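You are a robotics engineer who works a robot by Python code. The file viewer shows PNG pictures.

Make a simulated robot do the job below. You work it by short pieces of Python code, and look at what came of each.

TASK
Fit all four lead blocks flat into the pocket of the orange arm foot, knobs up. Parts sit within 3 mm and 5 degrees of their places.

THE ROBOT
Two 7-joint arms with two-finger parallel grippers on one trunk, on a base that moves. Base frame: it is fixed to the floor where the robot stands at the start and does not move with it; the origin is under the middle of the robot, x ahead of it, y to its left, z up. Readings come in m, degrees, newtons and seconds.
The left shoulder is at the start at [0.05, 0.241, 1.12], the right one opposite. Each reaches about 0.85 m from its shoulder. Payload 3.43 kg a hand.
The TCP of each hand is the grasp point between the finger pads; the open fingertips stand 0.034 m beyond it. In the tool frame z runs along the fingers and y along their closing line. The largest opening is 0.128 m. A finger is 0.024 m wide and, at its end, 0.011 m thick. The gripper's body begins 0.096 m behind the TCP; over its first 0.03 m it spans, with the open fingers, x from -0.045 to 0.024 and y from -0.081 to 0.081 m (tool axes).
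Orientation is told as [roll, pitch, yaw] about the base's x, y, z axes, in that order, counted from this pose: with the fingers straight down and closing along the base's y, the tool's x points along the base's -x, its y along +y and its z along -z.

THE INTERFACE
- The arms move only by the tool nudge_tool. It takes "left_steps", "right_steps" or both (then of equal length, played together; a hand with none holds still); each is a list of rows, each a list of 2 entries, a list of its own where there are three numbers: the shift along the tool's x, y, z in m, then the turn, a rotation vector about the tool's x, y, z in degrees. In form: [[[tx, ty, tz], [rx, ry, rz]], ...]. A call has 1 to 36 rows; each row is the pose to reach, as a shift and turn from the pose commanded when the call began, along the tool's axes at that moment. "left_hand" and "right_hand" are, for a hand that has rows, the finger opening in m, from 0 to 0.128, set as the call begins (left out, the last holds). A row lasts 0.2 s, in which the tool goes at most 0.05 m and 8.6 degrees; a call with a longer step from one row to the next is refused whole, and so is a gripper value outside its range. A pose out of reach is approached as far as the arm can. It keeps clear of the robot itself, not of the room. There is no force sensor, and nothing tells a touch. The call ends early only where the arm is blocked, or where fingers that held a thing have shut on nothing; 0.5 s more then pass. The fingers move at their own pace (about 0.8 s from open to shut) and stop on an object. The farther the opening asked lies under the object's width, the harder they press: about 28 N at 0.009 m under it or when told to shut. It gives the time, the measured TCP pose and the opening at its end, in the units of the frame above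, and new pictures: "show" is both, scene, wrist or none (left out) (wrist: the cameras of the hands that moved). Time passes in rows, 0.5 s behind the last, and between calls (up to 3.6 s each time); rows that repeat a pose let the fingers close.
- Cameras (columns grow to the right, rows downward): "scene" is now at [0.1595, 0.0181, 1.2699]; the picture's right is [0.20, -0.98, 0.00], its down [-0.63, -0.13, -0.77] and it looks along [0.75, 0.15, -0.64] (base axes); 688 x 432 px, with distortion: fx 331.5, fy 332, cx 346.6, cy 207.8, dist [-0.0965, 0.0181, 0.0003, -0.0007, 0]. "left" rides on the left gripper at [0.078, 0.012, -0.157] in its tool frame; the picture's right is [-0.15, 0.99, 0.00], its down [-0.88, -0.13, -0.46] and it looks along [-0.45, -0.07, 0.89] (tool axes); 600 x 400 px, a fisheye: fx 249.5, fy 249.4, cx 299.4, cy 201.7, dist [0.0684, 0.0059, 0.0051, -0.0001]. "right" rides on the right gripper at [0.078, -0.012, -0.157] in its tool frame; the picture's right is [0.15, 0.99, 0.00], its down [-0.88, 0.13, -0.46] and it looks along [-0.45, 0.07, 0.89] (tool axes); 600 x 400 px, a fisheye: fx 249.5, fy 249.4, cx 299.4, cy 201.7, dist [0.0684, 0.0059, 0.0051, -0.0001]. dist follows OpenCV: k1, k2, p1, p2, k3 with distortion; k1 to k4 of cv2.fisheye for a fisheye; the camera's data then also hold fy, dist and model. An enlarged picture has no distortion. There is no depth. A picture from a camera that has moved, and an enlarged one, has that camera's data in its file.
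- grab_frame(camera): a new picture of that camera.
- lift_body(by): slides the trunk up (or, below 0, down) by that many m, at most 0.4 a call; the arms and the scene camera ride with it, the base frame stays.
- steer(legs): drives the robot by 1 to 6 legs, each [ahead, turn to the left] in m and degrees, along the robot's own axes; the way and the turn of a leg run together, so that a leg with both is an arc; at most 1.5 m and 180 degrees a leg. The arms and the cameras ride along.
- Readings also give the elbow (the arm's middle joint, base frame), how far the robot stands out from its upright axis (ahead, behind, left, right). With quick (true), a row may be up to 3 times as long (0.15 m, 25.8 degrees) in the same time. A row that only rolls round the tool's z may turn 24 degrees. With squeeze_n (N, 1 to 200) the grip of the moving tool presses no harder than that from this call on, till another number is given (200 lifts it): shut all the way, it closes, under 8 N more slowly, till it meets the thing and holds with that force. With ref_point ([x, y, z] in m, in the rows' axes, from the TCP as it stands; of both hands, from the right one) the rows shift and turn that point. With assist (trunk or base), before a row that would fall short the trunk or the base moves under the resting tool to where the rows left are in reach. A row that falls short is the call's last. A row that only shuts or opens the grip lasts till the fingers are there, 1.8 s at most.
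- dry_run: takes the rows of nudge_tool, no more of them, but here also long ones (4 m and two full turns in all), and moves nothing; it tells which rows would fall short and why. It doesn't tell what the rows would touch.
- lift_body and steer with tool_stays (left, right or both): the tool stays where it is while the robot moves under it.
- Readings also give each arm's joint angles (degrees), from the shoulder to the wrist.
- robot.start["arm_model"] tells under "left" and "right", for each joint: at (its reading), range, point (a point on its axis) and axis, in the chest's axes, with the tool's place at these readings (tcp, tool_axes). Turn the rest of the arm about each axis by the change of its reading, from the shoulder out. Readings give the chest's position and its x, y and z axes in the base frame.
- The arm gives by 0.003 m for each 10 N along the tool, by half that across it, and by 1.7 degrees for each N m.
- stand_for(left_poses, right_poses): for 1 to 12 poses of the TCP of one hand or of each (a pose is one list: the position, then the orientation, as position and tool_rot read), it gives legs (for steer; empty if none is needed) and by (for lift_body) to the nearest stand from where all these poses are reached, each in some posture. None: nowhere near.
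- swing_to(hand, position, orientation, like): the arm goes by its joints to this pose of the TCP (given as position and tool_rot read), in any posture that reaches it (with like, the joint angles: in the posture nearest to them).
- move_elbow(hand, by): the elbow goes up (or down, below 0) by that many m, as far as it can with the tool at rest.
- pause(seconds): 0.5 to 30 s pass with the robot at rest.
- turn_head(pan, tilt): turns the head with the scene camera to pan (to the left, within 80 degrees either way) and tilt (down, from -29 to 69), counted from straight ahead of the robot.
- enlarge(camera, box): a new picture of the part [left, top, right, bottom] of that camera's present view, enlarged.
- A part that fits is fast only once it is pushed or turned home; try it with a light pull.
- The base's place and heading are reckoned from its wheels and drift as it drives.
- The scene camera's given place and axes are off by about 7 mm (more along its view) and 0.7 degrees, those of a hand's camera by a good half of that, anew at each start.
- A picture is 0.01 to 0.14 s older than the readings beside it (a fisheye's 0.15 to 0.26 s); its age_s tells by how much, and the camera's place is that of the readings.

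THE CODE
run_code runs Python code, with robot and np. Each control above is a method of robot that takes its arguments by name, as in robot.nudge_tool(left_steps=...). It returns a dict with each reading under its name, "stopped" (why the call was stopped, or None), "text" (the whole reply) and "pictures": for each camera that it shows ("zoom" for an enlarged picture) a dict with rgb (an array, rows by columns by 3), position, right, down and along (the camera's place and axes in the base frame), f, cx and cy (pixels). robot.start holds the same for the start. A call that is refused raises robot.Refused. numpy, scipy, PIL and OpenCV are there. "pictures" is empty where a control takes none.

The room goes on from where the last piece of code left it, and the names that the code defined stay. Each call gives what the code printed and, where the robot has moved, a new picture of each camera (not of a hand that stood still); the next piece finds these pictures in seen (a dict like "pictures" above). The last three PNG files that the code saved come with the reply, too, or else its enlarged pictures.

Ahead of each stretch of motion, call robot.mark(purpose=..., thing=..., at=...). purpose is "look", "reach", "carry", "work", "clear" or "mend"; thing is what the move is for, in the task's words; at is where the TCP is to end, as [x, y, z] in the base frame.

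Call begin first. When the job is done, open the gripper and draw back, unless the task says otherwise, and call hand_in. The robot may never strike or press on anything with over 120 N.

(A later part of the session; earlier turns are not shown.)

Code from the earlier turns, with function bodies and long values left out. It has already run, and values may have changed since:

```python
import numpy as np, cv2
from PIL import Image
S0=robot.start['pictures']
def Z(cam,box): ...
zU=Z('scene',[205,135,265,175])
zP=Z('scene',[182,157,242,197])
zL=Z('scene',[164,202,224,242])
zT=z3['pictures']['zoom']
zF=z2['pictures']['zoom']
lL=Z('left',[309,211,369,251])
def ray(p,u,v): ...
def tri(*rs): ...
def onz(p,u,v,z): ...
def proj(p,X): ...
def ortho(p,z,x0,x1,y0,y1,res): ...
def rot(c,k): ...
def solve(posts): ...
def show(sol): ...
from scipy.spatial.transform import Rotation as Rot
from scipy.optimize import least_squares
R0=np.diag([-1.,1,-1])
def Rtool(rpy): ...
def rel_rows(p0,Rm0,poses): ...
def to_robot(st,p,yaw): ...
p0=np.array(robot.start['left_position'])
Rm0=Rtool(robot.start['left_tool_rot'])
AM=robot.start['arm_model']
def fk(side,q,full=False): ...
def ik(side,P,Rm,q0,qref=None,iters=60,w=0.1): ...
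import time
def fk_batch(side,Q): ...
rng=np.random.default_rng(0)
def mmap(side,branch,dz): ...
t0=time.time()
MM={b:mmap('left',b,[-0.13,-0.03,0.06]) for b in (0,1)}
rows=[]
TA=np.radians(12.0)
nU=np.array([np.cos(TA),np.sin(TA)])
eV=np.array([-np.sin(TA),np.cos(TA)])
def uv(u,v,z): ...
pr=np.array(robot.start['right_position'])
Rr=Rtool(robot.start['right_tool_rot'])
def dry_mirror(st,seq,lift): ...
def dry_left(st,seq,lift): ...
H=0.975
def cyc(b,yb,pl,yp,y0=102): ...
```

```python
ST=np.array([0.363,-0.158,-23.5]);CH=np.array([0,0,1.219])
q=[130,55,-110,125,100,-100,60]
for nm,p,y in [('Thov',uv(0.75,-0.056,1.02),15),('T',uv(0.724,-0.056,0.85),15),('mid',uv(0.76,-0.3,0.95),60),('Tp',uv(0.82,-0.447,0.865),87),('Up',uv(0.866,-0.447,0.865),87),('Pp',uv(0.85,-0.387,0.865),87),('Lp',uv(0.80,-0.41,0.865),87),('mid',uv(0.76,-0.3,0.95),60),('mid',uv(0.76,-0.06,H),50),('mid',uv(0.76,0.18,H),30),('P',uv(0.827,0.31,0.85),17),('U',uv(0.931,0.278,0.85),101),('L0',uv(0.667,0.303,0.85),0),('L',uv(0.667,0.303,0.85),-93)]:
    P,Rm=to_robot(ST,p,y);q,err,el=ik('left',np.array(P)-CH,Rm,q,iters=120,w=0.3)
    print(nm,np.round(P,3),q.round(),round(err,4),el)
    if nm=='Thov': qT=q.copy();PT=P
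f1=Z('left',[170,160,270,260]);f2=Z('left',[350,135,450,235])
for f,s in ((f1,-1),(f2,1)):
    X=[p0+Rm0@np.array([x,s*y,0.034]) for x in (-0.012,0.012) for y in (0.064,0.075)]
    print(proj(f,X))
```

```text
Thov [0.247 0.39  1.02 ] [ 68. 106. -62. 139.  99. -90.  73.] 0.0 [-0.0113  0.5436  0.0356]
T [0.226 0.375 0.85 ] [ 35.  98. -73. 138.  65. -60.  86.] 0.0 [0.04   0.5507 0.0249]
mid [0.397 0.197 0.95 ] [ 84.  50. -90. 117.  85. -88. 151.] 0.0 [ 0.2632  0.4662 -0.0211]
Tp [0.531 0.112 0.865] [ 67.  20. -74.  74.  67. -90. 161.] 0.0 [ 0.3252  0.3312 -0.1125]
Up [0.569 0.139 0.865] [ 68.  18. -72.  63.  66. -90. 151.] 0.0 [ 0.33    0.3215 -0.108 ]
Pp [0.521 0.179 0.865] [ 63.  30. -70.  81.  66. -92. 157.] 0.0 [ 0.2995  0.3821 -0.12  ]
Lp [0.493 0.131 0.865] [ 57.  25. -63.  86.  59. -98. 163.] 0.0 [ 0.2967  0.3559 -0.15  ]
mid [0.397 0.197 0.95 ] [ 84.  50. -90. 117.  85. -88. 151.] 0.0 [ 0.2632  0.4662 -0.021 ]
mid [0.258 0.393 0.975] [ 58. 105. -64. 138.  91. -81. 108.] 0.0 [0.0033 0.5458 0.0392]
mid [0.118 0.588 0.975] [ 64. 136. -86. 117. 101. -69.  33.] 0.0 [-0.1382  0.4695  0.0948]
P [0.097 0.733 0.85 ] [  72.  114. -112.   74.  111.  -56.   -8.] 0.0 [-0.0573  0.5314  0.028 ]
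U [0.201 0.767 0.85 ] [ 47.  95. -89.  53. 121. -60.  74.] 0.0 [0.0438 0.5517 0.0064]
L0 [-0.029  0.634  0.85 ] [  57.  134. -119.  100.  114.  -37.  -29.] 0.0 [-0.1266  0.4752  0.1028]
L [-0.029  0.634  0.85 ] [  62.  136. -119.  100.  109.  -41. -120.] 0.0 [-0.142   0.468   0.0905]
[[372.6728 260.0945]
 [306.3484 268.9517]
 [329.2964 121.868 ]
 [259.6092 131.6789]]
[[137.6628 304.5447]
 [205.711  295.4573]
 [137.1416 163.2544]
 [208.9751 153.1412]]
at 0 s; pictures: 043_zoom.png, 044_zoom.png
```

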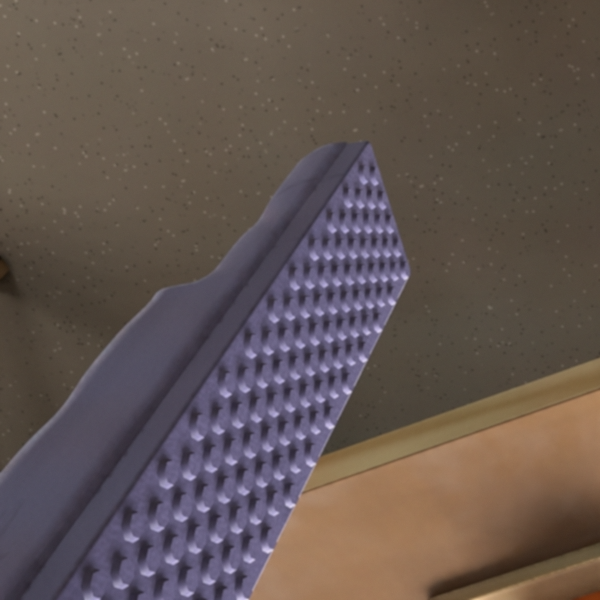

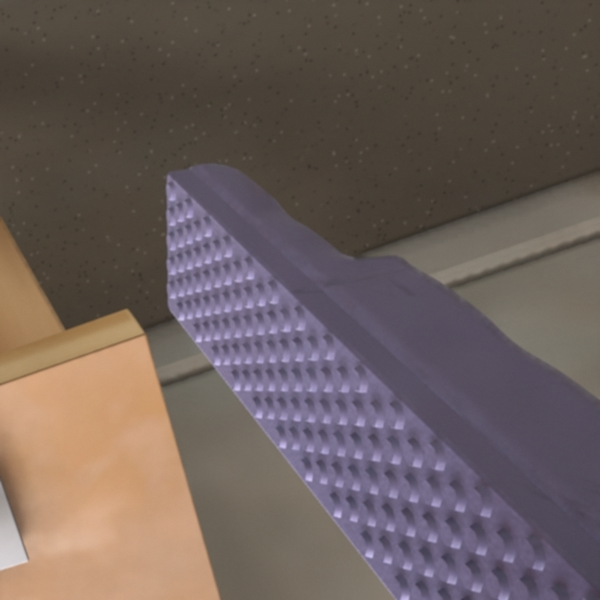

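```python
from scipy.interpolate import PchipInterpolator
last=robot.start
def keep(r):
    global last
    last=r
    print({k:r[k] for k in ('stopped','time_s','left_position','left_tool_rot','left_finger_gap','left_joint angles','left_elbow','chest position','robot x, y, heading') if k in r})
    return r
def path_rows(side,wps,vmax=0.042,wmax=7.5,tail=0,nmin=3,start=None):
    # wps: list of (position, yaw); smooth path through them with ease in and out
    p=np.array(last[side+'_position']);rpy=np.array(last[side+'_tool_rot'],float)
    if start is not None: p=np.array(start[0],float);rpy=np.array([0,0,start[1]],float)
    R=Rtool(rpy)
    W=np.array([[*p,rpy[2]]]+[[*w[0],w[1]] for w in wps],float)
    d=np.maximum(np.linalg.norm(np.diff(W[:,:3],axis=0),axis=1)/vmax,np.abs(np.diff(W[:,3]))/wmax)
    s=np.r_[0,np.cumsum(np.maximum(d,1e-4))];F=PchipInterpolator(s,W);ss=np.linspace(0,s[-1],600);D=F(ss)
    dd=np.r_[0,np.cumsum(np.maximum(np.linalg.norm(np.diff(D[:,:3],axis=0),axis=1)/vmax,np.abs(np.diff(D[:,3]))/wmax))]
    N=nmin
    while True:
        k=np.arange(N)+0.5;v=np.minimum(1,np.minimum(k,N-k)/2.0)
        if v.sum()>=dd[-1]:break
        N+=1
    f=np.cumsum(v)/v.sum();Q=F(np.interp(f*dd[-1],dd,ss))
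    rows=rel_rows(p,R,[(q[:3],Rtool([rpy[0]*(1-g),rpy[1]*(1-g),q[3]])) for q,g in zip(Q,f)])
    return rows+[rows[-1]]*tail
ST=np.array([0.352,-0.157,-24.0])
PT,RT=to_robot(ST,uv(0.745,-0.056,1.02),15)
qT,err,el=ik('left',np.array(PT)-CH,RT,[82,103,-78,135,100,-90,73],w=0.0);print(PT,qT,err,el)
robot.mark(purpose='reach',thing='T-shaped lead block',at=uv(0.745,-0.056,1.02))
keep(robot.lift_body(by=0.10))
r=keep(robot.nudge_tool(right_steps=path_rows('right',[([0.35,-0.27,last['right_position'][2]],0)])))
print(r['right_position'],r['right_elbow'])
r=keep(robot.swing_to(hand='left',position=[float(x) for x in PT],orientation=[0,0,39],like=[float(x) for x in qT]))
print(r['text'])
```

```text
[np.float64(0.25020798088461826), np.float64(0.3928503997601021), 1.02] [ 83.3053 104.358  -75.1286 138.458   97.3972 -94.2956  73.5913] 1.8821675419052914e-16 [-0.0071  0.5463  0.012 ]
{'stopped': None, 'time_s': 1.8, 'left_position': [0.365, 0.3661, 1.1586], 'left_tool_rot': [-0.1, 0.0, 0.0], 'left_finger_gap': 0.1279, 'left_joint angles': [-12.5, 119.5, 28.4, 110.1, 121.8, -92.0, 31.3], 'left_elbow': [0.1004, 0.5062, 1.3732], 'chest position': [-0.0001, -0.0002, 1.2198], 'robot x, y, heading': [0.0002, -0.001, 0.1]}
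{'stopped': None, 'time_s': 3.7, 'left_position': [0.367, 0.3655, 1.1591], 'left_tool_rot': [-0.1, 0.0, 0.0], 'left_finger_gap': 0.1279, 'left_joint angles': [-12.4, 119.5, 28.4, 110.1, 121.8, -92.1, 31.3], 'left_elbow': [0.1005, 0.5043, 1.3773], 'chest position': [-0.0003, -0.0003, 1.2201], 'robot x, y, heading': [0.0002, -0.001, 0.1]}
[0.3494, -0.272, 1.1734] [0.1986, -0.5039, 1.2951]
{'stopped': None, 'time_s': 7.2, 'left_position': [0.2508, 0.3932, 1.02], 'left_tool_rot': [-0.1, 0.1, 38.9], 'left_finger_gap': 0.1279, 'left_joint angles': [80.0, 104.7, -72.6, 138.4, 97.6, -93.1, 73.3], 'left_elbow': [-0.0064, 0.5452, 1.2363], 'chest position': [0.0003, 0.0002, 1.2199], 'robot x, y, heading': [0.0002, -0.001, 0.1]}
time_s: 7.2
left_position: [0.2508, 0.3932, 1.02]
left_tool_rot: [-0.1, 0.1, 38.9]
left_finger_gap: 0.1279
left_joint angles: [80.0, 104.7, -72.6, 138.4, 97.6, -93.1, 73.3]
left_elbow: [-0.0064, 0.5452, 1.2363]
right_position: [0.3489, -0.2718, 1.1737]
right_tool_rot: [0.0, 0.1, -0.1]
right_finger_gap: 0.1282
right_joint angles: [117.3, 61.4, -83.9, 116.3, -63.7, 110.3, -119.6]
right_elbow: [0.1973, -0.5038, 1.2994]
trunk travel left (down, up): [-0.391, 0.01]
robot x, y, heading: [0.0002, -0.001, 0.1]
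stands out: [0.396, 0.28, 0.61, 0.567]
chest position: [0.0003, 0.0002, 1.2199]
chest axes: [[1.0, 0.0, 0.0], [0.0, 1.0, -0.0001], [0.0, 0.0001, 1.0]]
head pan, tilt: [11.4, 40.0]
at 7 s; pictures: scene, right, left
```

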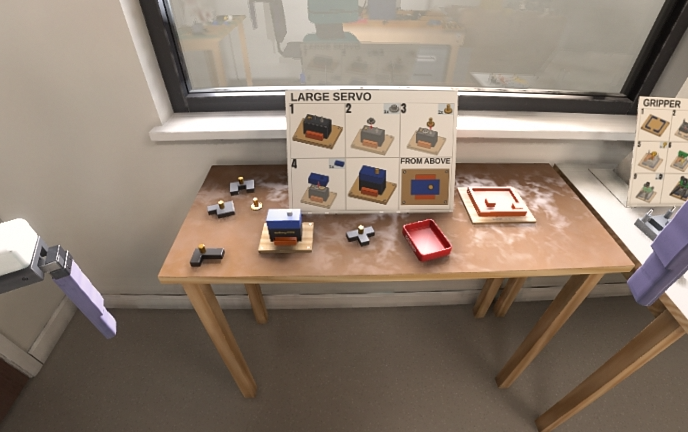

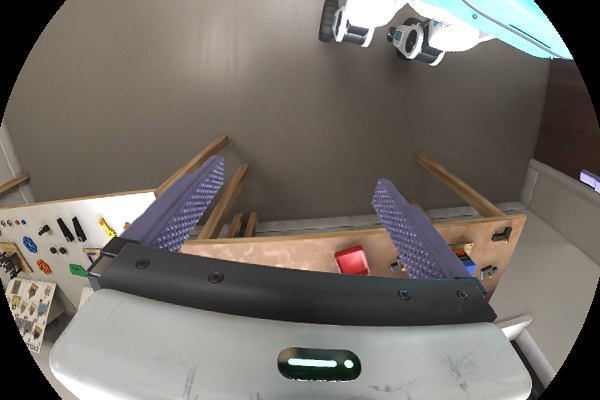

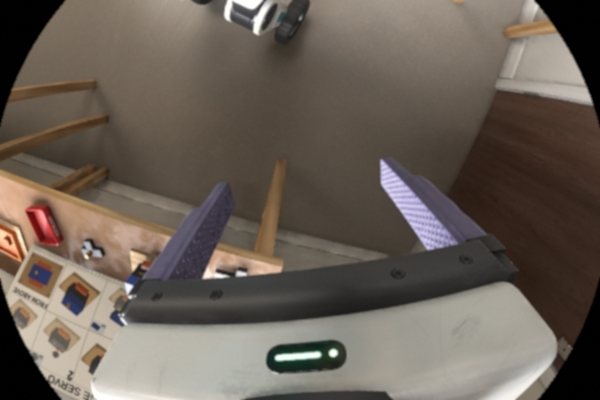

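```python
S1=dict(seen)
zU1=Z('scene',[212,166,272,206]);zP1=Z('scene',[192,188,252,228]);zL1=Z('scene',[177,235,237,275]);zT1=Z('scene',[331,214,391,254])
zF1=Z('scene',[454,178,540,230])
Image.fromarray(np.vstack([np.hstack([zU1['rgb'],zP1['rgb']]),np.hstack([zL1['rgb'],zT1['rgb']])])).save('blocks.png')
Image.fromarray(zF1['rgb']).save('foot.png')
lT1=Z('left',[72,230,112,268]);Image.fromarray(lT1['rgb']).save('lT.png')
print({a:b for a,b in zF1.items() if a!='rgb'});print({a:b for a,b in lT1.items() if a!='rgb'})
```

```text
{'position': array([0.1594, 0.0182, 1.3705]), 'right': array([ 0.1982, -0.9802,  0.0001]), 'down': array([-0.6295, -0.1274, -0.7665]), 'along': array([ 0.7513,  0.1519, -0.6423]), 'f': 2484.1, 'cx': -814.1, 'cy': 246.2, 'age_s': 0.104}
{'position': array([0.184 , 0.3531, 1.1783]), 'right': array([-0.507 ,  0.862 , -0.0011]), 'down': array([0.7676, 0.452 , 0.4545]), 'along': array([ 0.3922,  0.2296, -0.8907]), 'f': 1933.7, 'cx': 2314.5, 'cy': -167.2, 'age_s': 0.217}
at 7 s; pictures: blocks.png, foot.png, lT.png
```

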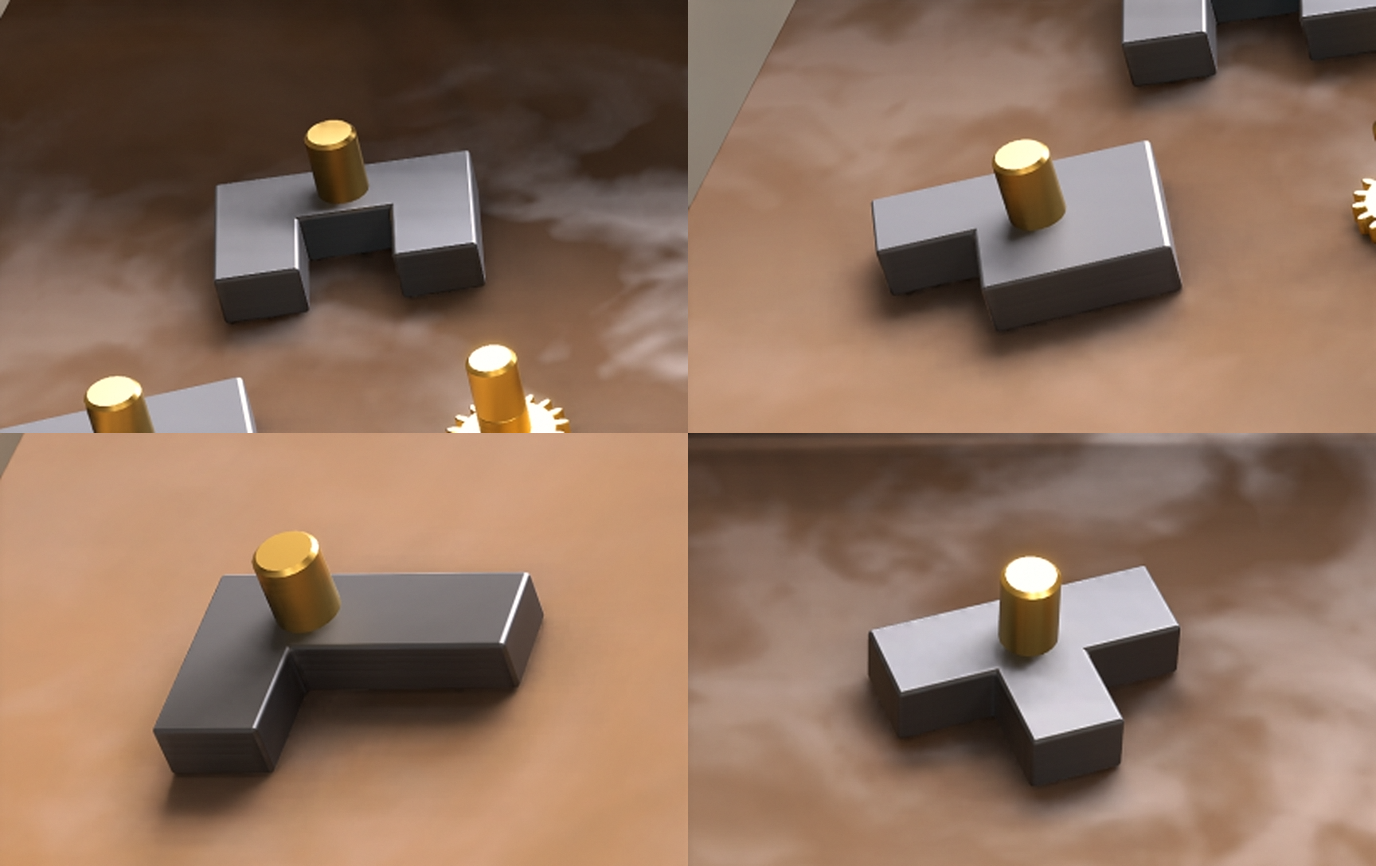

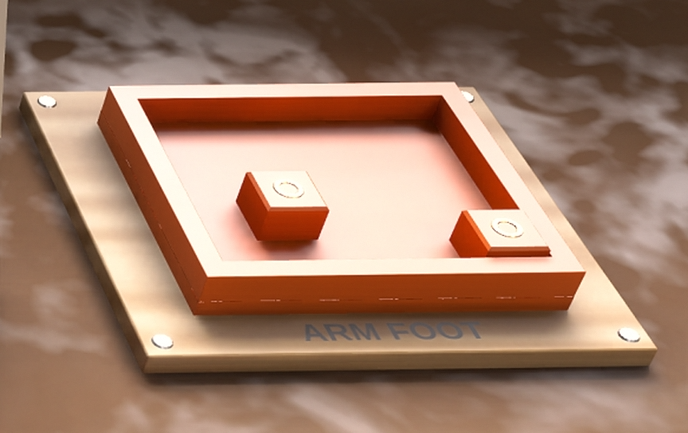

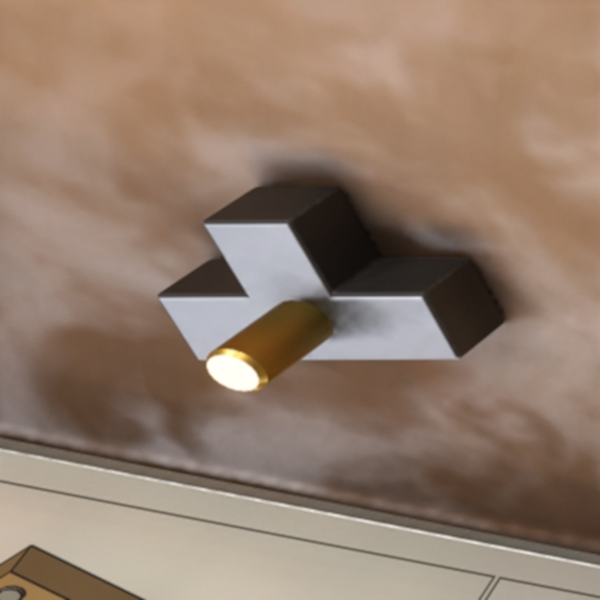

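```python
print('U',tri(ray(zU,325,125),ray(zU1,331,133)))
print('P',tri(ray(zP,334,133),ray(zP1,1022-688,154)))
print('L',tri(ray(zL,272,102),ray(zL1,286,551-433)))
print('T',tri(ray(zT,326,162),ray(zT1,1031-688,574-433)))
print('T l',tri(ray(zT,326,162),ray(zT1,1031-688,574-433),ray(lT1,233,373)))
for n_,pts in (('in',[(138,99),(444,96),(566,258),(221,261)]),('out',[(109,86),(456,82),(586,272),(207,277)]),('post1',[(251,172),(306,171),(327,206),(270,208)]),('post2',[(466,210),(521,209),(549,246),(492,248)])):
    P=np.array([onz(zF1,u,v,0.835)[:2] for u,v in pts]);print(n_);print(np.c_[P@nU,P@eV])
print('card',tri(ray(S0['scene'],281,46),ray(S1['scene'],285,90)))
for u,v,z in [(459,87,1.095),(454,211,0.805)]:
    X=onz(S1['scene'],u,v,z);print(X,X[:2]@nU,X[:2]@eV)
```

```text
U (array([0.8392, 0.4566, 0.8472]), [0.0001, 0.0001])
P (array([0.7316, 0.4611, 0.8457]), [0.0001, 0.0001])
L (array([0.5838, 0.4327, 0.843 ]), [0.0001, 0.0001])
T (array([0.7124, 0.0957, 0.8454]), [0.0004, 0.0004])
T l (array([0.7133, 0.0952, 0.8387]), [0.0048, 0.0044, 0.0092])
in
[[ 0.8781 -0.3664]
 [ 0.8789 -0.4776]
 [ 0.7881 -0.4823]
 [ 0.7877 -0.3666]]
out
[[ 0.8861 -0.3583]
 [ 0.8873 -0.4854]
 [ 0.7808 -0.4858]
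 [ 0.7795 -0.3593]]
post1
[[ 0.8353 -0.3928]
 [ 0.8357 -0.4121]
 [ 0.8163 -0.4125]
 [ 0.8154 -0.3926]]
post2
[[ 0.8137 -0.4592]
 [ 0.814  -0.4782]
 [ 0.7943 -0.4793]
 [ 0.7935 -0.4597]]
card (array([0.8936, 0.3158, 1.085 ]), [0.001, 0.001])
[ 0.9753 -0.0912  1.095 ] 0.9350124181833953 -0.29198321439966496
[ 0.8645 -0.1301  0.805 ] 0.8185655144009253 -0.3069970164141131
at 7 s; pictures: none, as the robot has not moved
```

```python
robot.mark(purpose='reach',thing='T-shaped lead block',at=[0.743,0.09,1.02])
r=keep(robot.steer(legs=[[0.08,-26],[0.30,0]]))
print(r['text'])
```

```text
{'stopped': None, 'time_s': 10.5, 'left_position': [0.75, 0.093, 1.0185], 'left_tool_rot': [-0.1, 0.4, 12.9], 'left_finger_gap': 0.1279, 'left_joint angles': [79.8, 104.6, -72.6, 138.3, 97.6, -93.1, 73.2], 'left_elbow': [0.5798, 0.3459, 1.2366], 'chest position': [0.3525, -0.1502, 1.2212], 'robot x, y, heading': [0.3462, -0.1504, -26.0]}
time_s: 10.5
left_position: [0.75, 0.093, 1.0185]
left_tool_rot: [-0.1, 0.4, 12.9]
left_finger_gap: 0.1279
left_joint angles: [79.8, 104.6, -72.6, 138.3, 97.6, -93.1, 73.2]
left_elbow: [0.5798, 0.3459, 1.2366]
right_position: [0.5482, -0.5475, 1.1742]
right_tool_rot: [0.0, 0.2, -26.1]
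right_finger_gap: 0.1282
right_joint angles: [117.2, 61.3, -83.9, 116.1, -63.7, 110.3, -119.6]
right_elbow: [0.3043, -0.6896, 1.2997]
trunk travel left (down, up): [-0.392, 0.009]
robot x, y, heading: [0.3462, -0.1504, -26.0]
stands out: [0.399, 0.28, 0.61, 0.567]
chest position: [0.3525, -0.1502, 1.2212]
chest axes: [[0.8981, -0.4398, -0.0023], [0.4398, 0.8981, 0.0], [0.002, -0.001, 1.0]]
head pan, tilt: [11.4, 40.0]
at 10 s; pictures: scene, right, left
```

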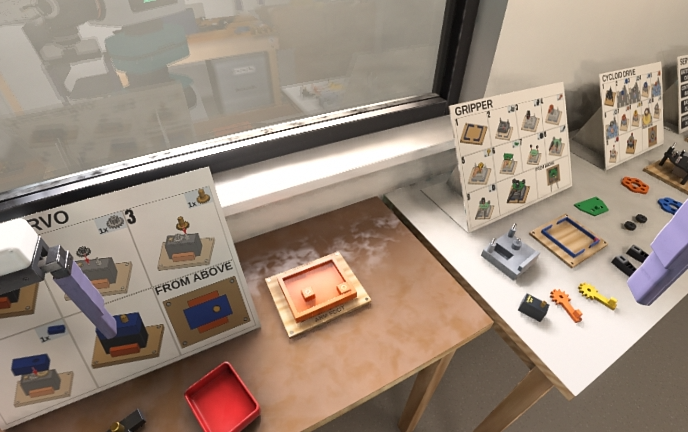

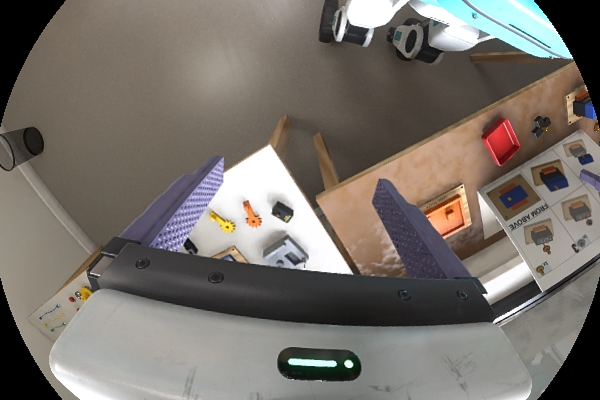

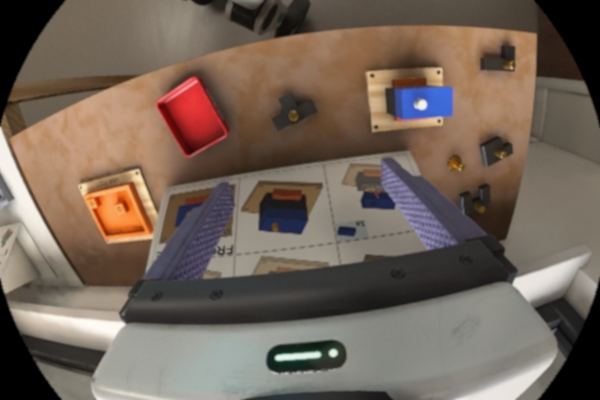

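```python
S2=dict(seen);R2=dict(last)
def meta(z): return {a:b for a,b in z.items() if a!='rgb'}
g=robot.grab_frame(camera='left');print(g['text']);print(meta(g['pictures']['left']));print(meta(S2['left']));print(meta(S2['scene']));print(meta(r['pictures']['scene']))
def ZB(cam,u,v,h):
    return Z(cam,[int(u-h),int(v-h),int(u+h),int(v+h)])
V2=dict(T=ZB('left',294,112,32),F=ZB('left',116,205,45),S=ZB('left',408,100,48),L=ZB('left',499,60,26),P=ZB('left',496,151,26),U=ZB('left',476,202,26))
def mosaic(ims,name,nc=3):
    ims=list(ims)
    while len(ims)%nc: ims.append(np.zeros_like(ims[0]))
    Image.fromarray(np.vstack([np.hstack(ims[i:i+nc]) for i in range(0,len(ims),nc)])).save(name)
mosaic([V2[k]['rgb'] for k in 'TF'],'a.png',2);mosaic([V2[k]['rgb'] for k in 'SLPU'],'b.png',2)
zF2=Z('scene',[258,248,378,340]);Image.fromarray(zF2['rgb']).save('c.png')
for k,v in V2.items(): print(k,v['f'],v['cx'],v['cy'],v['position'])
```

```text
taken
{'position': array([0.6737, 0.0868, 1.1762]), 'right': array([-0.0772,  0.997 ,  0.0005]), 'down': array([0.8901, 0.0686, 0.4506]), 'along': array([ 0.4492,  0.0353, -0.8927]), 'f': 249.5, 'cx': 299.4, 'cy': 201.7, 'fy': 249.4, 'dist': array([ 0.0684,  0.0059,  0.0051, -0.0001]), 'model': 'fisheye', 'age_s': 0.216}
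{'position': array([0.6737, 0.0868, 1.1762]), 'right': array([-0.0772,  0.997 ,  0.0005]), 'down': array([0.8901, 0.0686, 0.4506]), 'along': array([ 0.4492,  0.0353, -0.8927]), 'f': 249.5, 'cx': 299.4, 'cy': 201.7, 'fy': 249.4, 'dist': array([ 0.0684,  0.0059,  0.0051, -0.0001]), 'model': 'fisheye', 'age_s': 0.216}
{'position': array([ 0.5036, -0.2045,  1.37  ]), 'right': array([-0.2531, -0.9675, -0.0005]), 'down': array([-0.6236,  0.1635, -0.7645]), 'along': array([ 0.7397, -0.1932, -0.6447]), 'f': 331.5, 'cx': 346.6, 'cy': 207.8, 'fy': 332.0, 'dist': array([-0.0965,  0.0181,  0.0003, -0.0007,  0.    ]), 'model': 'radial', 'age_s': 0.104}
{'position': array([ 0.5036, -0.2045,  1.37  ]), 'right': array([-0.2531, -0.9675, -0.0005]), 'down': array([-0.6236,  0.1635, -0.7645]), 'along': array([ 0.7397, -0.1932, -0.6447]), 'f': 331.5, 'cx': 346.6, 'cy': 207.8, 'fy': 332.0, 'dist': array([-0.0965,  0.0181,  0.0003, -0.0007,  0.    ]), 'model': 'radial', 'age_s': 0.104}
T 2073.2 348.0 1086.7 [0.6737 0.0868 1.1762]
F 1021.5 1216.8 281.9 [0.6737 0.0868 1.1762]
S 1123.1 -281.0 845.5 [0.6737 0.0868 1.1762]
L 1190.8 -1017.1 1239.9 [0.6737 0.0868 1.1762]
P 1561.3 -1222.4 702.4 [0.6737 0.0868 1.1762]
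U 1879.1 -1256.3 297.2 [0.6737 0.0868 1.1762]
at 10 s; pictures: a.png, b.png, c.png
```

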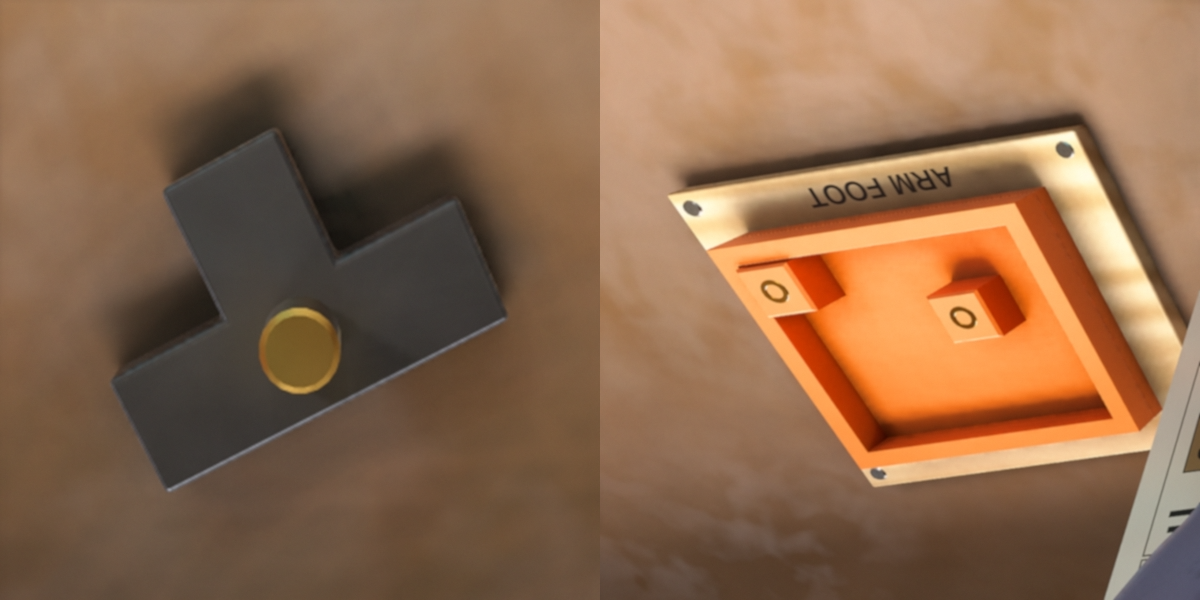

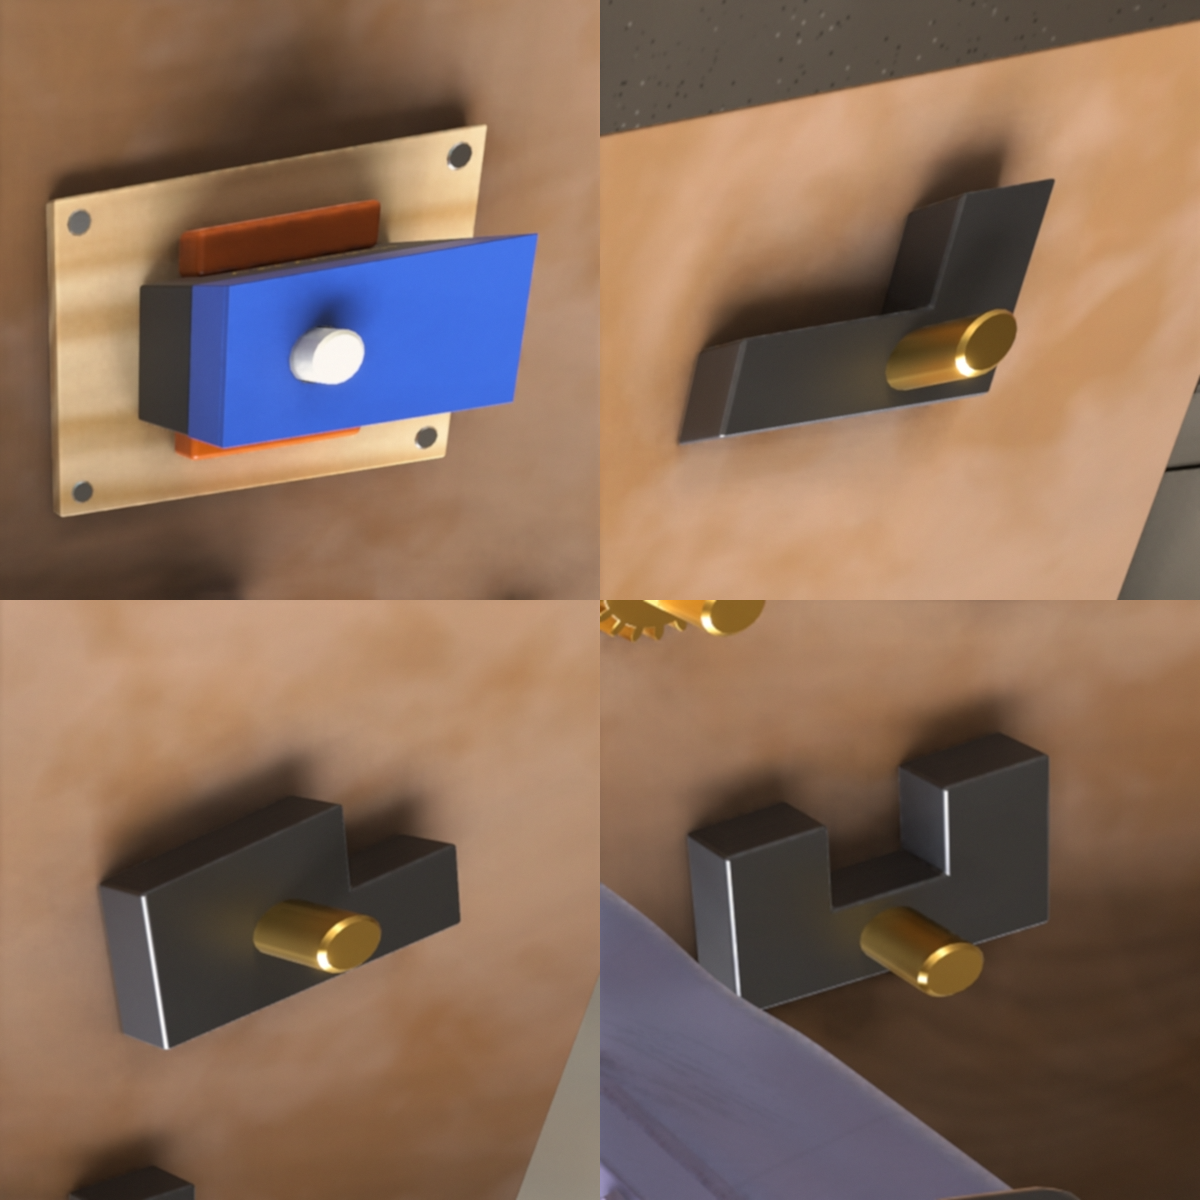

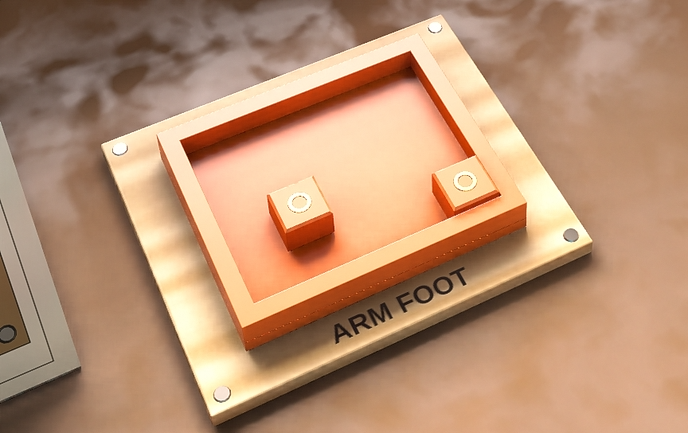

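```python
OUT={'T':[(1,0),(2,0),(2,1),(3,1),(3,2),(0,2),(0,1),(1,1)],'U':[(0,0),(1,0),(1,1),(2,1),(2,0),(3,0),(3,2),(0,2)],
     'P':[(1,0),(3,0),(3,2),(0,2),(0,1),(1,1)],'L':[(0,0),(1,0),(1,1),(3,1),(3,2),(0,2)]}
INS={}
for k,o in OUT.items():
    o=np.array(o,float);d=np.sign(np.roll(o,-1,0)-o);nn=np.c_[-d[:,1],d[:,0]];INS[k]=nn+np.roll(nn,1,0)
def Rz(a): a=np.radians(a);return np.array([[np.cos(a),-np.sin(a),0],[np.sin(a),np.cos(a),0],[0,0,1]])
def orth(M): u,_,v=np.linalg.svd(M);return u@v
def camR(p): return orth(np.array([p['right'],p['down'],p['along']],float).T)
# nominal camera in the tool frame
RTC=orth(sum(Rtool(rr['left_tool_rot']).T@camR(pp) for rr,pp in ((robot.start,S0['left']),(R2,S2['left']))));TTC=np.array([0.078,0.012,-0.157])
print(RTC.T)
PAR={};SIG={};PRI={}
def par(n,v,s): PAR[n]=np.atleast_1d(np.array(v,float));PRI[n]=PAR[n].copy();SIG[n]=np.broadcast_to(np.array(s,float),PAR[n].shape)
par('mL',[0]*6,[.005]*3+[.6]*3);par('mS',[0]*6,[.008]*3+[.9]*3);par('odo',[0,0,0],[.01,.01,1.])
par('zt',0.808,0.03);par('dim',[0.0225,0.0008,0.015,0.022],[.003,.001,.005,.005])
for k,v,kn in (('T',[0.679,0.11,-60],[1.5,1.4]),('U',[0.808,0.481,-64],[1.5,1.4]),('P',[0.70,0.488,-58],[1.7,1.2]),('L',[0.55,0.452,-77.5],[1.1,1.4])):
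    par('b'+k,v,[.05,.05,10]);par('k'+k,kn,.5)
par('F',[0.903,-0.24,-78,0.835],[.05,.05,5,.03]);par('Fd',[0.113,0.0905,0.008,0.013,0.002,0.02],[.01,.01,.003,.005,.004,.01])
VIEW={};OBS=[]
def view(n,pic,kind,pre=False,rd=None):
    t=np.array(pic['position'],float);R=camR(pic)
    if rd is not None: t=0.3*t+0.7*(np.array(rd['left_position'])+R@RTC.T@TTC)
    VIEW[n]=(t,R,kind,pre);par('v'+n,[0]*6,[.0007 if rd is not None else .001]*3+[.06]*3)
def campose(P,n):
    if n=='tool': t,R,kind,pre=TTC,RTC,'mL',False
    else:
        t,R,kind,pre=VIEW[n];v=P['v'+n];t=t+v[:3];R=Rot.from_rotvec(v[3:],degrees=True).as_matrix()@R
    m=P[kind];t=t+R@m[:3];R=R@Rot.from_rotvec(m[3:],degrees=True).as_matrix()
    if pre: o=P['odo'];Q=Rz(o[2]);t=Q@t+[o[0],o[1],0];R=Q@R
    return t,R
def bloc(P,k,key):
    c_,g_,h_,kh=P['dim']
    if key=='k': return np.array([*(P['k'+k]*c_),h_+kh])
    i=OUT[k].index(key[:2]);return np.array([*(np.array(key[:2])*c_+INS[k][i]*g_),h_ if len(key)==2 else 0])
CS={'FL':(-1,-1),'FR':(1,-1),'BR':(1,1),'BL':(-1,1)}
def floc(P,key):
    W,D,w,dep,ph,oh=P['Fd'];c_=P['dim'][0]
    if key=='p1': return np.array([-c_,-c_/2,ph])
    if key=='p2': return np.array([2*c_,-1.5*c_,ph])
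    sx,sy=CS[key[1:]];e_=w if key[0] in 'oq' else 0
    return np.array([sx*(W/2+e_),sy*(D/2+e_),{'b':-dep,'q':-oh}.get(key[0],0)])
def point(P,ob,key):
    if ob in OUT: b=P['b'+ob];return Rz(b[2])@bloc(P,ob,key)+[b[0],b[1],P['zt'][0]]
    if ob=='F': b=P['F'];return Rz(b[2])@floc(P,key)+[b[0],b[1],b[3]]
    if ob=='fix': return np.array(key)
    return P['x'+key]
def obs(vn,pic,ob,d,s=1.5,off=(0,0)):
    for key,(u,v) in d.items():
        u-=off[0];v-=off[1]
        if ob=='free' and 'x'+key not in PAR: par('x'+key,onz(pic,u,v,0.815),0.05)
        OBS.append((vn,pic['f'],pic['cx'],pic['cy'],ob,key,u,v,s))
def BA(verbose=True):
    names=list(PAR);sz=np.cumsum([0]+[len(PAR[n]) for n in names]);pri=np.concatenate([PRI[n] for n in names]);sg=np.concatenate([SIG[n] for n in names])
    def un(x): x=pri+x*sg;return {n:x[sz[i]:sz[i+1]] for i,n in enumerate(names)}
    def res(x):
        P=un(x);C={n:campose(P,n) for n in list(VIEW)+['tool']};out=[];X={}
        for vn,f,cx,cy,ob,key,u,v,s in OBS:
            if (ob,key) not in X: X[ob,key]=point(P,ob,key)
            t,R=C[vn];c_=(X[ob,key]-t)@R;out+=[(f*c_[0]/c_[2]+cx-u)/s,(f*c_[1]/c_[2]+cy-v)/s]
        return np.r_[out,x]
    s=least_squares(res,(np.concatenate([PAR[n] for n in names])-pri)/sg,loss='soft_l1',f_scale=2.5,max_nfev=25)
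    PAR.update(un(s.x));sd=np.sqrt(np.diag(np.linalg.inv(s.jac.T@s.jac)))*sg
    rr=s.fun[:2*len(OBS)].reshape(-1,2);print('rms',np.sqrt((rr**2).mean()))
    for o,e_ in zip(OBS,rr):
        if np.abs(e_).max()>2.5: print('  out',o[0],o[4],o[5],e_*o[8])
    if verbose:
        for i,n in enumerate(names): print(n,PAR[n],'+-',sd[sz[i]:sz[i+1]])
view('s0',zU,'mS',True);view('s1',zU1,'mS',True);view('s2',zF2,'mS');view('l0',lL,'mL',True,robot.start);view('l1',lT1,'mL',True,{'left_position':[0.2508,0.3932,1.02]});view('l2',V2['T'],'mL',False,R2)
obs('s0',zU,'U',{(0,2):(206,186),(3,2):(475,154),(3,0):(481,240),(2,0):(394,251),(2,1):(391,203),(1,1):(288,216),(1,0):(291,264),(0,0):(201,275),'k':(325,125),(0,0,0):(213,323),(3,0,0):(490,288)},2)
obs('s0',zP,'P',{(0,2):(175,190),(3,2):(475,133),(3,0):(497,233),(1,0):(291,272),(1,1):(286,216),(0,1):(178,238),'k':(334,133),(1,0,0):(307,322),(3,0,0):(508,282)},2)
obs('s0',zL,'L',{(0,2):(206,140),(3,2):(546,137),(3,1):(515,208),(1,1):(277,211),(1,0):(236,293),(0,0):(123,294),'k':(272,102),(0,0,0):(146,347),(3,1,0):(532,262)},2)
obs('s0',zT,'T',{(0,2):(208,209),(3,2):(409,167),(3,1):(433,205),(2,1):(366,220),(2,0):(394,266),(1,0):(328,281),(1,1):(302,234),(0,1):(229,249),'k':(326,162)},2)
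obs('s0',zF,'F',{'iBL':(190,145),'iBR':(443,143),'iFL':(253,264),'oBL':(165,135),'oBR':(453,133),'oFL':(249,277),'p1':(318,210)},2)
obs('s1',zU1,'U',{'k':(331,133),(0,2):(217,185),(3,2):(469,151),(3,0):(477,243),(0,0):(215,280)},2)
obs('s1',zP1,'P',{'k':(1022,154),(0,2):(872,201),(3,2):(1149,141),(3,0):(1170,246),(1,0):(984,288)},2,(688,0))
obs('s1',zL1,'L',{'k':(286,551),(0,2):(222,576),(3,2):(529,573),(3,1):(504,644),(0,0):(154,731)},2,(0,433))
obs('s1',zT1,'T',{'k':(1031,574),(0,2):(869,631),(3,2):(1145,566),(3,1):(1180,626),(1,0):(1033,741),(2,0):(1123,720)},2,(688,433))
obs('s1',zF1,'F',{'iBL':(138,99),'iBR':(444,96),'iFL':(221,261),'oBL':(109,86),'oBR':(456,82),'oFR':(586,272),'oFL':(207,277),'p1':(289,189),'p2':(507,228)})
obs('s1',zF1,'free',{'FBL':(47,101),'FFL':(162,341),'FFR':(629,334)})
obs('s2',zF2,'F',{'oBL':(159,133),'oBR':(417,35),'oFR':(527,202),'oFL':(243,328),'iBL':(180,139),'iBR':(410,50),'iFL':(253,303),'p1':(299,202),'p2':(465,181),'qFL':(248,351),'qFR':(526,226),'bBR':(411,69)})
obs('s2',zF2,'free',{'FBL':(120,149),'FBR':(435,27),'FFR':(571,235),'FFL':(222,394)})
obs('l0',lL,'L',{(3,2):(167,409),(0,0):(391,166),(0,2):(446,321),(3,1):(137,341),(1,1):(329,279),(1,0):(300,196),'k':(352,365)})
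obs('l1',lT1,'T',{(2,0):(204,223),(1,0):(289,222),(1,1):(331,295),(0,1):(423,295),(0,2):(459,358),(3,1):(159,296),(2,1):(248,296),'k':(233,373)})
obs('l2',V2['T'],'T',{(1,0):(276,128),(2,0):(164,189),(2,1):(220,319),(3,1):(111,381),(3,2):(168,491),(0,2):(507,319),(0,1):(457,198),(1,1):(337,261),'k':(300,351)})
obs('l2',V2['L'],'L',{(0,0):(454,179),(1,0):(364,193),(1,1):(331,307),(3,1):(145,338),(3,2):(121,437),(0,2):(389,392),(3,1,0):(100,351),(3,2,0):(78,444),(1,0,0):(311,212),'k':(390,341)})
obs('l2',V2['P'],'P',{(3,0):(143,295),(3,2):(166,449),(0,2):(461,321),(0,1):(456,245),(1,1):(350,287),(1,0):(341,205),(3,0,0):(100,286),(3,2,0):(122,431),'k':(352,343)})
obs('l2',V2['U'],'U',{(3,0):(127,259),(2,0):(227,226),(2,1):(233,308),(1,1):(347,275),(1,0):(345,189),(0,0):(448,155),(0,2):(448,321),(3,0,0):(88,235),(1,0,0):(300,167),'k':(354,370)})
obs('l2',V2['F'],'F',{'oFL':(416,203),'oFR':(107,250),'oBR':(262,469),'oBL':(541,430),'iFL':(405,226),'iBL':(512,418),'iBR':(269,450),'p1':(363,317),'p2':(174,291),'qFL':(443,186),'bBR':(287,437)})
obs('l2',V2['F'],'free',{'FFL':(464,149),'FFR':(93,208),'FBR':(278,474)})
obs('l2',V2['S'],'free',{'SFR':(79,222),'SFL':(460,155),'SBL':(426,437),'SBR':(82,491)})
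obs('tool',f1,'fix',{(0.012,-0.064,0.034):(370,142),(-0.012,-0.064,0.034):(410,274)},4)
obs('tool',f2,'fix',{(0.012,0.064,0.034):(167,174),(-0.012,0.064,0.034):(168,309)},4)
t0=time.time();BA();print(time.time()-t0)
for k in OUT: print(k,point(PAR,k,'k'))
```

```text
[[-0.1464  0.9892 -0.0024]
 [-0.8802 -0.1313 -0.456 ]
 [-0.4514 -0.0647  0.89  ]]
rms 0.686033187524897
  out s0 F iFL [12.0466  0.059 ]
  out l2 T (2, 1) [6.0158 0.1708]
mL [-0.0056 -0.0009 -0.0007  0.1053 -0.1815  0.531 ] +- [0.0006 0.0005 0.001  0.0999 0.1286 0.2162]
mS [ 0.005   0.0086  0.01   -0.6387  0.2164 -0.2377] +- [0.0032 0.0016 0.0024 0.0747 0.2176 0.184 ]
odo [ 0.0107 -0.0052 -0.2463] +- [0.0038 0.0035 0.1387]
zt [0.8004] +- [0.0033]
dim [0.0218 0.0008 0.0131 0.0183] +- [0.0002 0.0001 0.0002 0.0002]
bT [  0.6716   0.0909 -60.1534] +- [0.0009 0.0009 0.283 ]
kT [1.5011 1.3993] +- [0.0092 0.0095]
bU [  0.7949   0.4472 -64.1352] +- [0.0022 0.0032 0.3092]
kU [1.5082 1.4687] +- [0.012  0.0191]
bP [  0.6916   0.455  -57.4187] +- [0.0019 0.0033 0.3055]
kP [1.7162 1.0731] +- [0.0113 0.018 ]
bL [  0.549    0.4228 -77.6682] +- [0.002  0.0032 0.2825]
kL [1.0176 1.4951] +- [0.0102 0.0104]
F [  0.8981  -0.2538 -77.3927   0.8241] +- [0.0023 0.0029 0.2697 0.0031]
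Fd [0.1095 0.0877 0.0078 0.0107 0.0034 0.0163] +- [0.0009 0.0008 0.0002 0.0007 0.0003 0.0007]
vs0 [-0.0009 -0.0003  0.0001 -0.0192  0.0134 -0.0022] +- [0.0008 0.0008 0.0008 0.0462 0.0504 0.0457]
vs1 [-0.0003 -0.0005 -0.0008 -0.0076  0.0372  0.0055] +- [0.0008 0.0008 0.0008 0.0456 0.0505 0.0457]
vs2 [ 0.0017  0.0001  0.0004  0.0014 -0.0568 -0.0035] +- [0.0011 0.0009 0.0009 0.0572 0.061  0.0572]
vl0 [ 0.0004 -0.0002  0.0002 -0.0029 -0.0268 -0.0127] +- [0.0007 0.0006 0.0007 0.0575 0.0586 0.0583]
vl1 [ 0.0002  0.0006  0.0001  0.0179 -0.0172  0.0385] +- [0.0007 0.0007 0.0006 0.0568 0.0544 0.058 ]
vl2 [-0.0008 -0.     -0.0002 -0.0023  0.0489 -0.0219] +- [0.0008 0.0007 0.0006 0.0544 0.0605 0.0581]
xFBL [ 0.9434 -0.1639  0.8084] +- [0.003  0.0023 0.0036]
xFFL [ 0.8177 -0.1924  0.8083] +- [0.0018 0.0024 0.0033]
xFFR [ 0.8525 -0.3434  0.8073] +- [0.0024 0.0035 0.0033]
xFBR [ 0.9783 -0.3149  0.8078] +- [0.0031 0.0035 0.0034]
xSFR [0.6491 0.1828 0.814 ] +- [0.0031 0.0135 0.0481]
xSFL [0.626  0.2847 0.8134] +- [0.0056 0.0243 0.0434]
xSBL [0.6988 0.3014 0.8128] +- [0.0035 0.0258 0.0427]
xSBR [0.7216 0.1994 0.8132] +- [0.0066 0.0153 0.0472]
3.0990231037139893
T [0.7143 0.0777 0.8317]
U [0.838  0.4316 0.8317]
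P [0.7315 0.4361 0.8317]
L [0.5856 0.4081 0.8317]
at 10 s; pictures: none, as the robot has not moved
```

```python
def go(wps,hand=None,check=True,**kw):
    sq=kw.pop('squeeze_n',None)
    rows=path_rows('left',wps,**kw)
    if check:
        d=robot.dry_run(left_steps=rows)['text']
        if 'every row' not in d: print('DRY',d);return None
    a=dict(left_steps=rows)
    if hand is not None:a['left_hand']=hand
    if sq is not None:a['squeeze_n']=sq
    print(len(rows),'rows')
    return keep(robot.nudge_tool(**a))
kT=point(PAR,'T','k')
robot.mark(purpose='reach',thing='T-shaped lead block',at=[kT[0],kT[1],0.85])
go([([kT[0]+0.004,kT[1]+0.002,0.92],13),([kT[0],kT[1],0.882],13)],hand=0.04,vmax=0.03)
```

```text
7 rows
{'stopped': None, 'time_s': 12.2, 'left_position': [0.7119, 0.0779, 0.8812], 'left_tool_rot': [-0.1, -0.1, 12.9], 'left_finger_gap': 0.04, 'left_joint angles': [62.2, 100.0, -92.3, 142.1, 68.4, -68.3, 85.1], 'left_elbow': [0.6064, 0.338, 1.237], 'chest position': [0.3503, -0.1495, 1.2204], 'robot x, y, heading': [0.346, -0.1503, -26.0]}
at 12 s; pictures: scene, left
```

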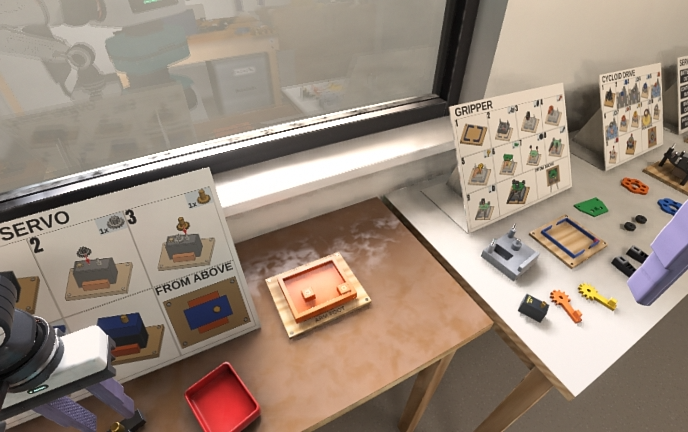

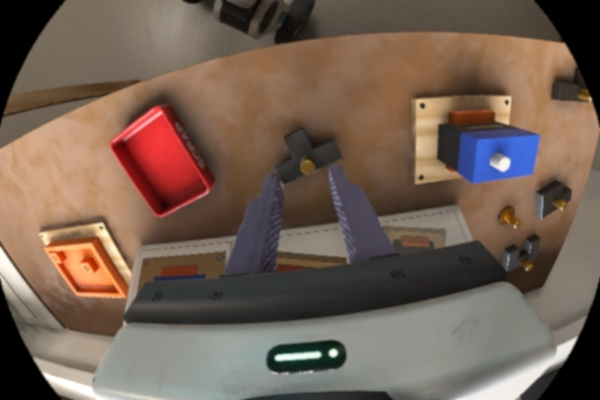

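```python
R3=dict(last)
V3=dict(T=ZB('left',308,162,45),F=ZB('left',85,258,45),S=ZB('left',465,138,55))
print(V3['T']['position'],V3['T']['position']-camR(V3['T'])@RTC.T@TTC)
def pj(vn,pic,X):
    t,R=campose(PAR,vn);c_=(np.atleast_2d(X)-t)@R;return np.c_[pic['f']*c_[:,0]/c_[:,2]+pic['cx'],pic['f']*c_[:,1]/c_[:,2]+pic['cy']]
view('l3',V3['T'],'mL',False,R3)
for key in OUT['T']+['k']: print(key,pj('l3',V3['T'],point(PAR,'T',key)).round(1))
print(pj('tool',V3['T'],[[x,y,0.034] for y in (-0.02,0.02) for x in (0.012,-0.012)]))
Image.fromarray(V3['T']['rgb']).save('a.png');mosaic([V3[k]['rgb'] for k in 'FS'],'b.png',2)
```

```text
[0.6347 0.0724 1.0403] [0.7138 0.0775 0.8835]
(1, 0) [[250.  156.9]]
(2, 0) [[123.1 219.1]]
(2, 1) [[191.9 349.6]]
(3, 1) [[ 63.2 409.7]]
(3, 2) [[125.5 517.9]]
(0, 2) [[505.3 347.9]]
(0, 1) [[453.2 227.5]]
(1, 1) [[315.  292.1]]
k [[278.3 412. ]]
[[112.3149 382.193 ]
 [146.8196 549.2316]
 [425.7312 334.8427]
 [444.638  506.4473]]
at 12 s; pictures: a.png, b.png
```

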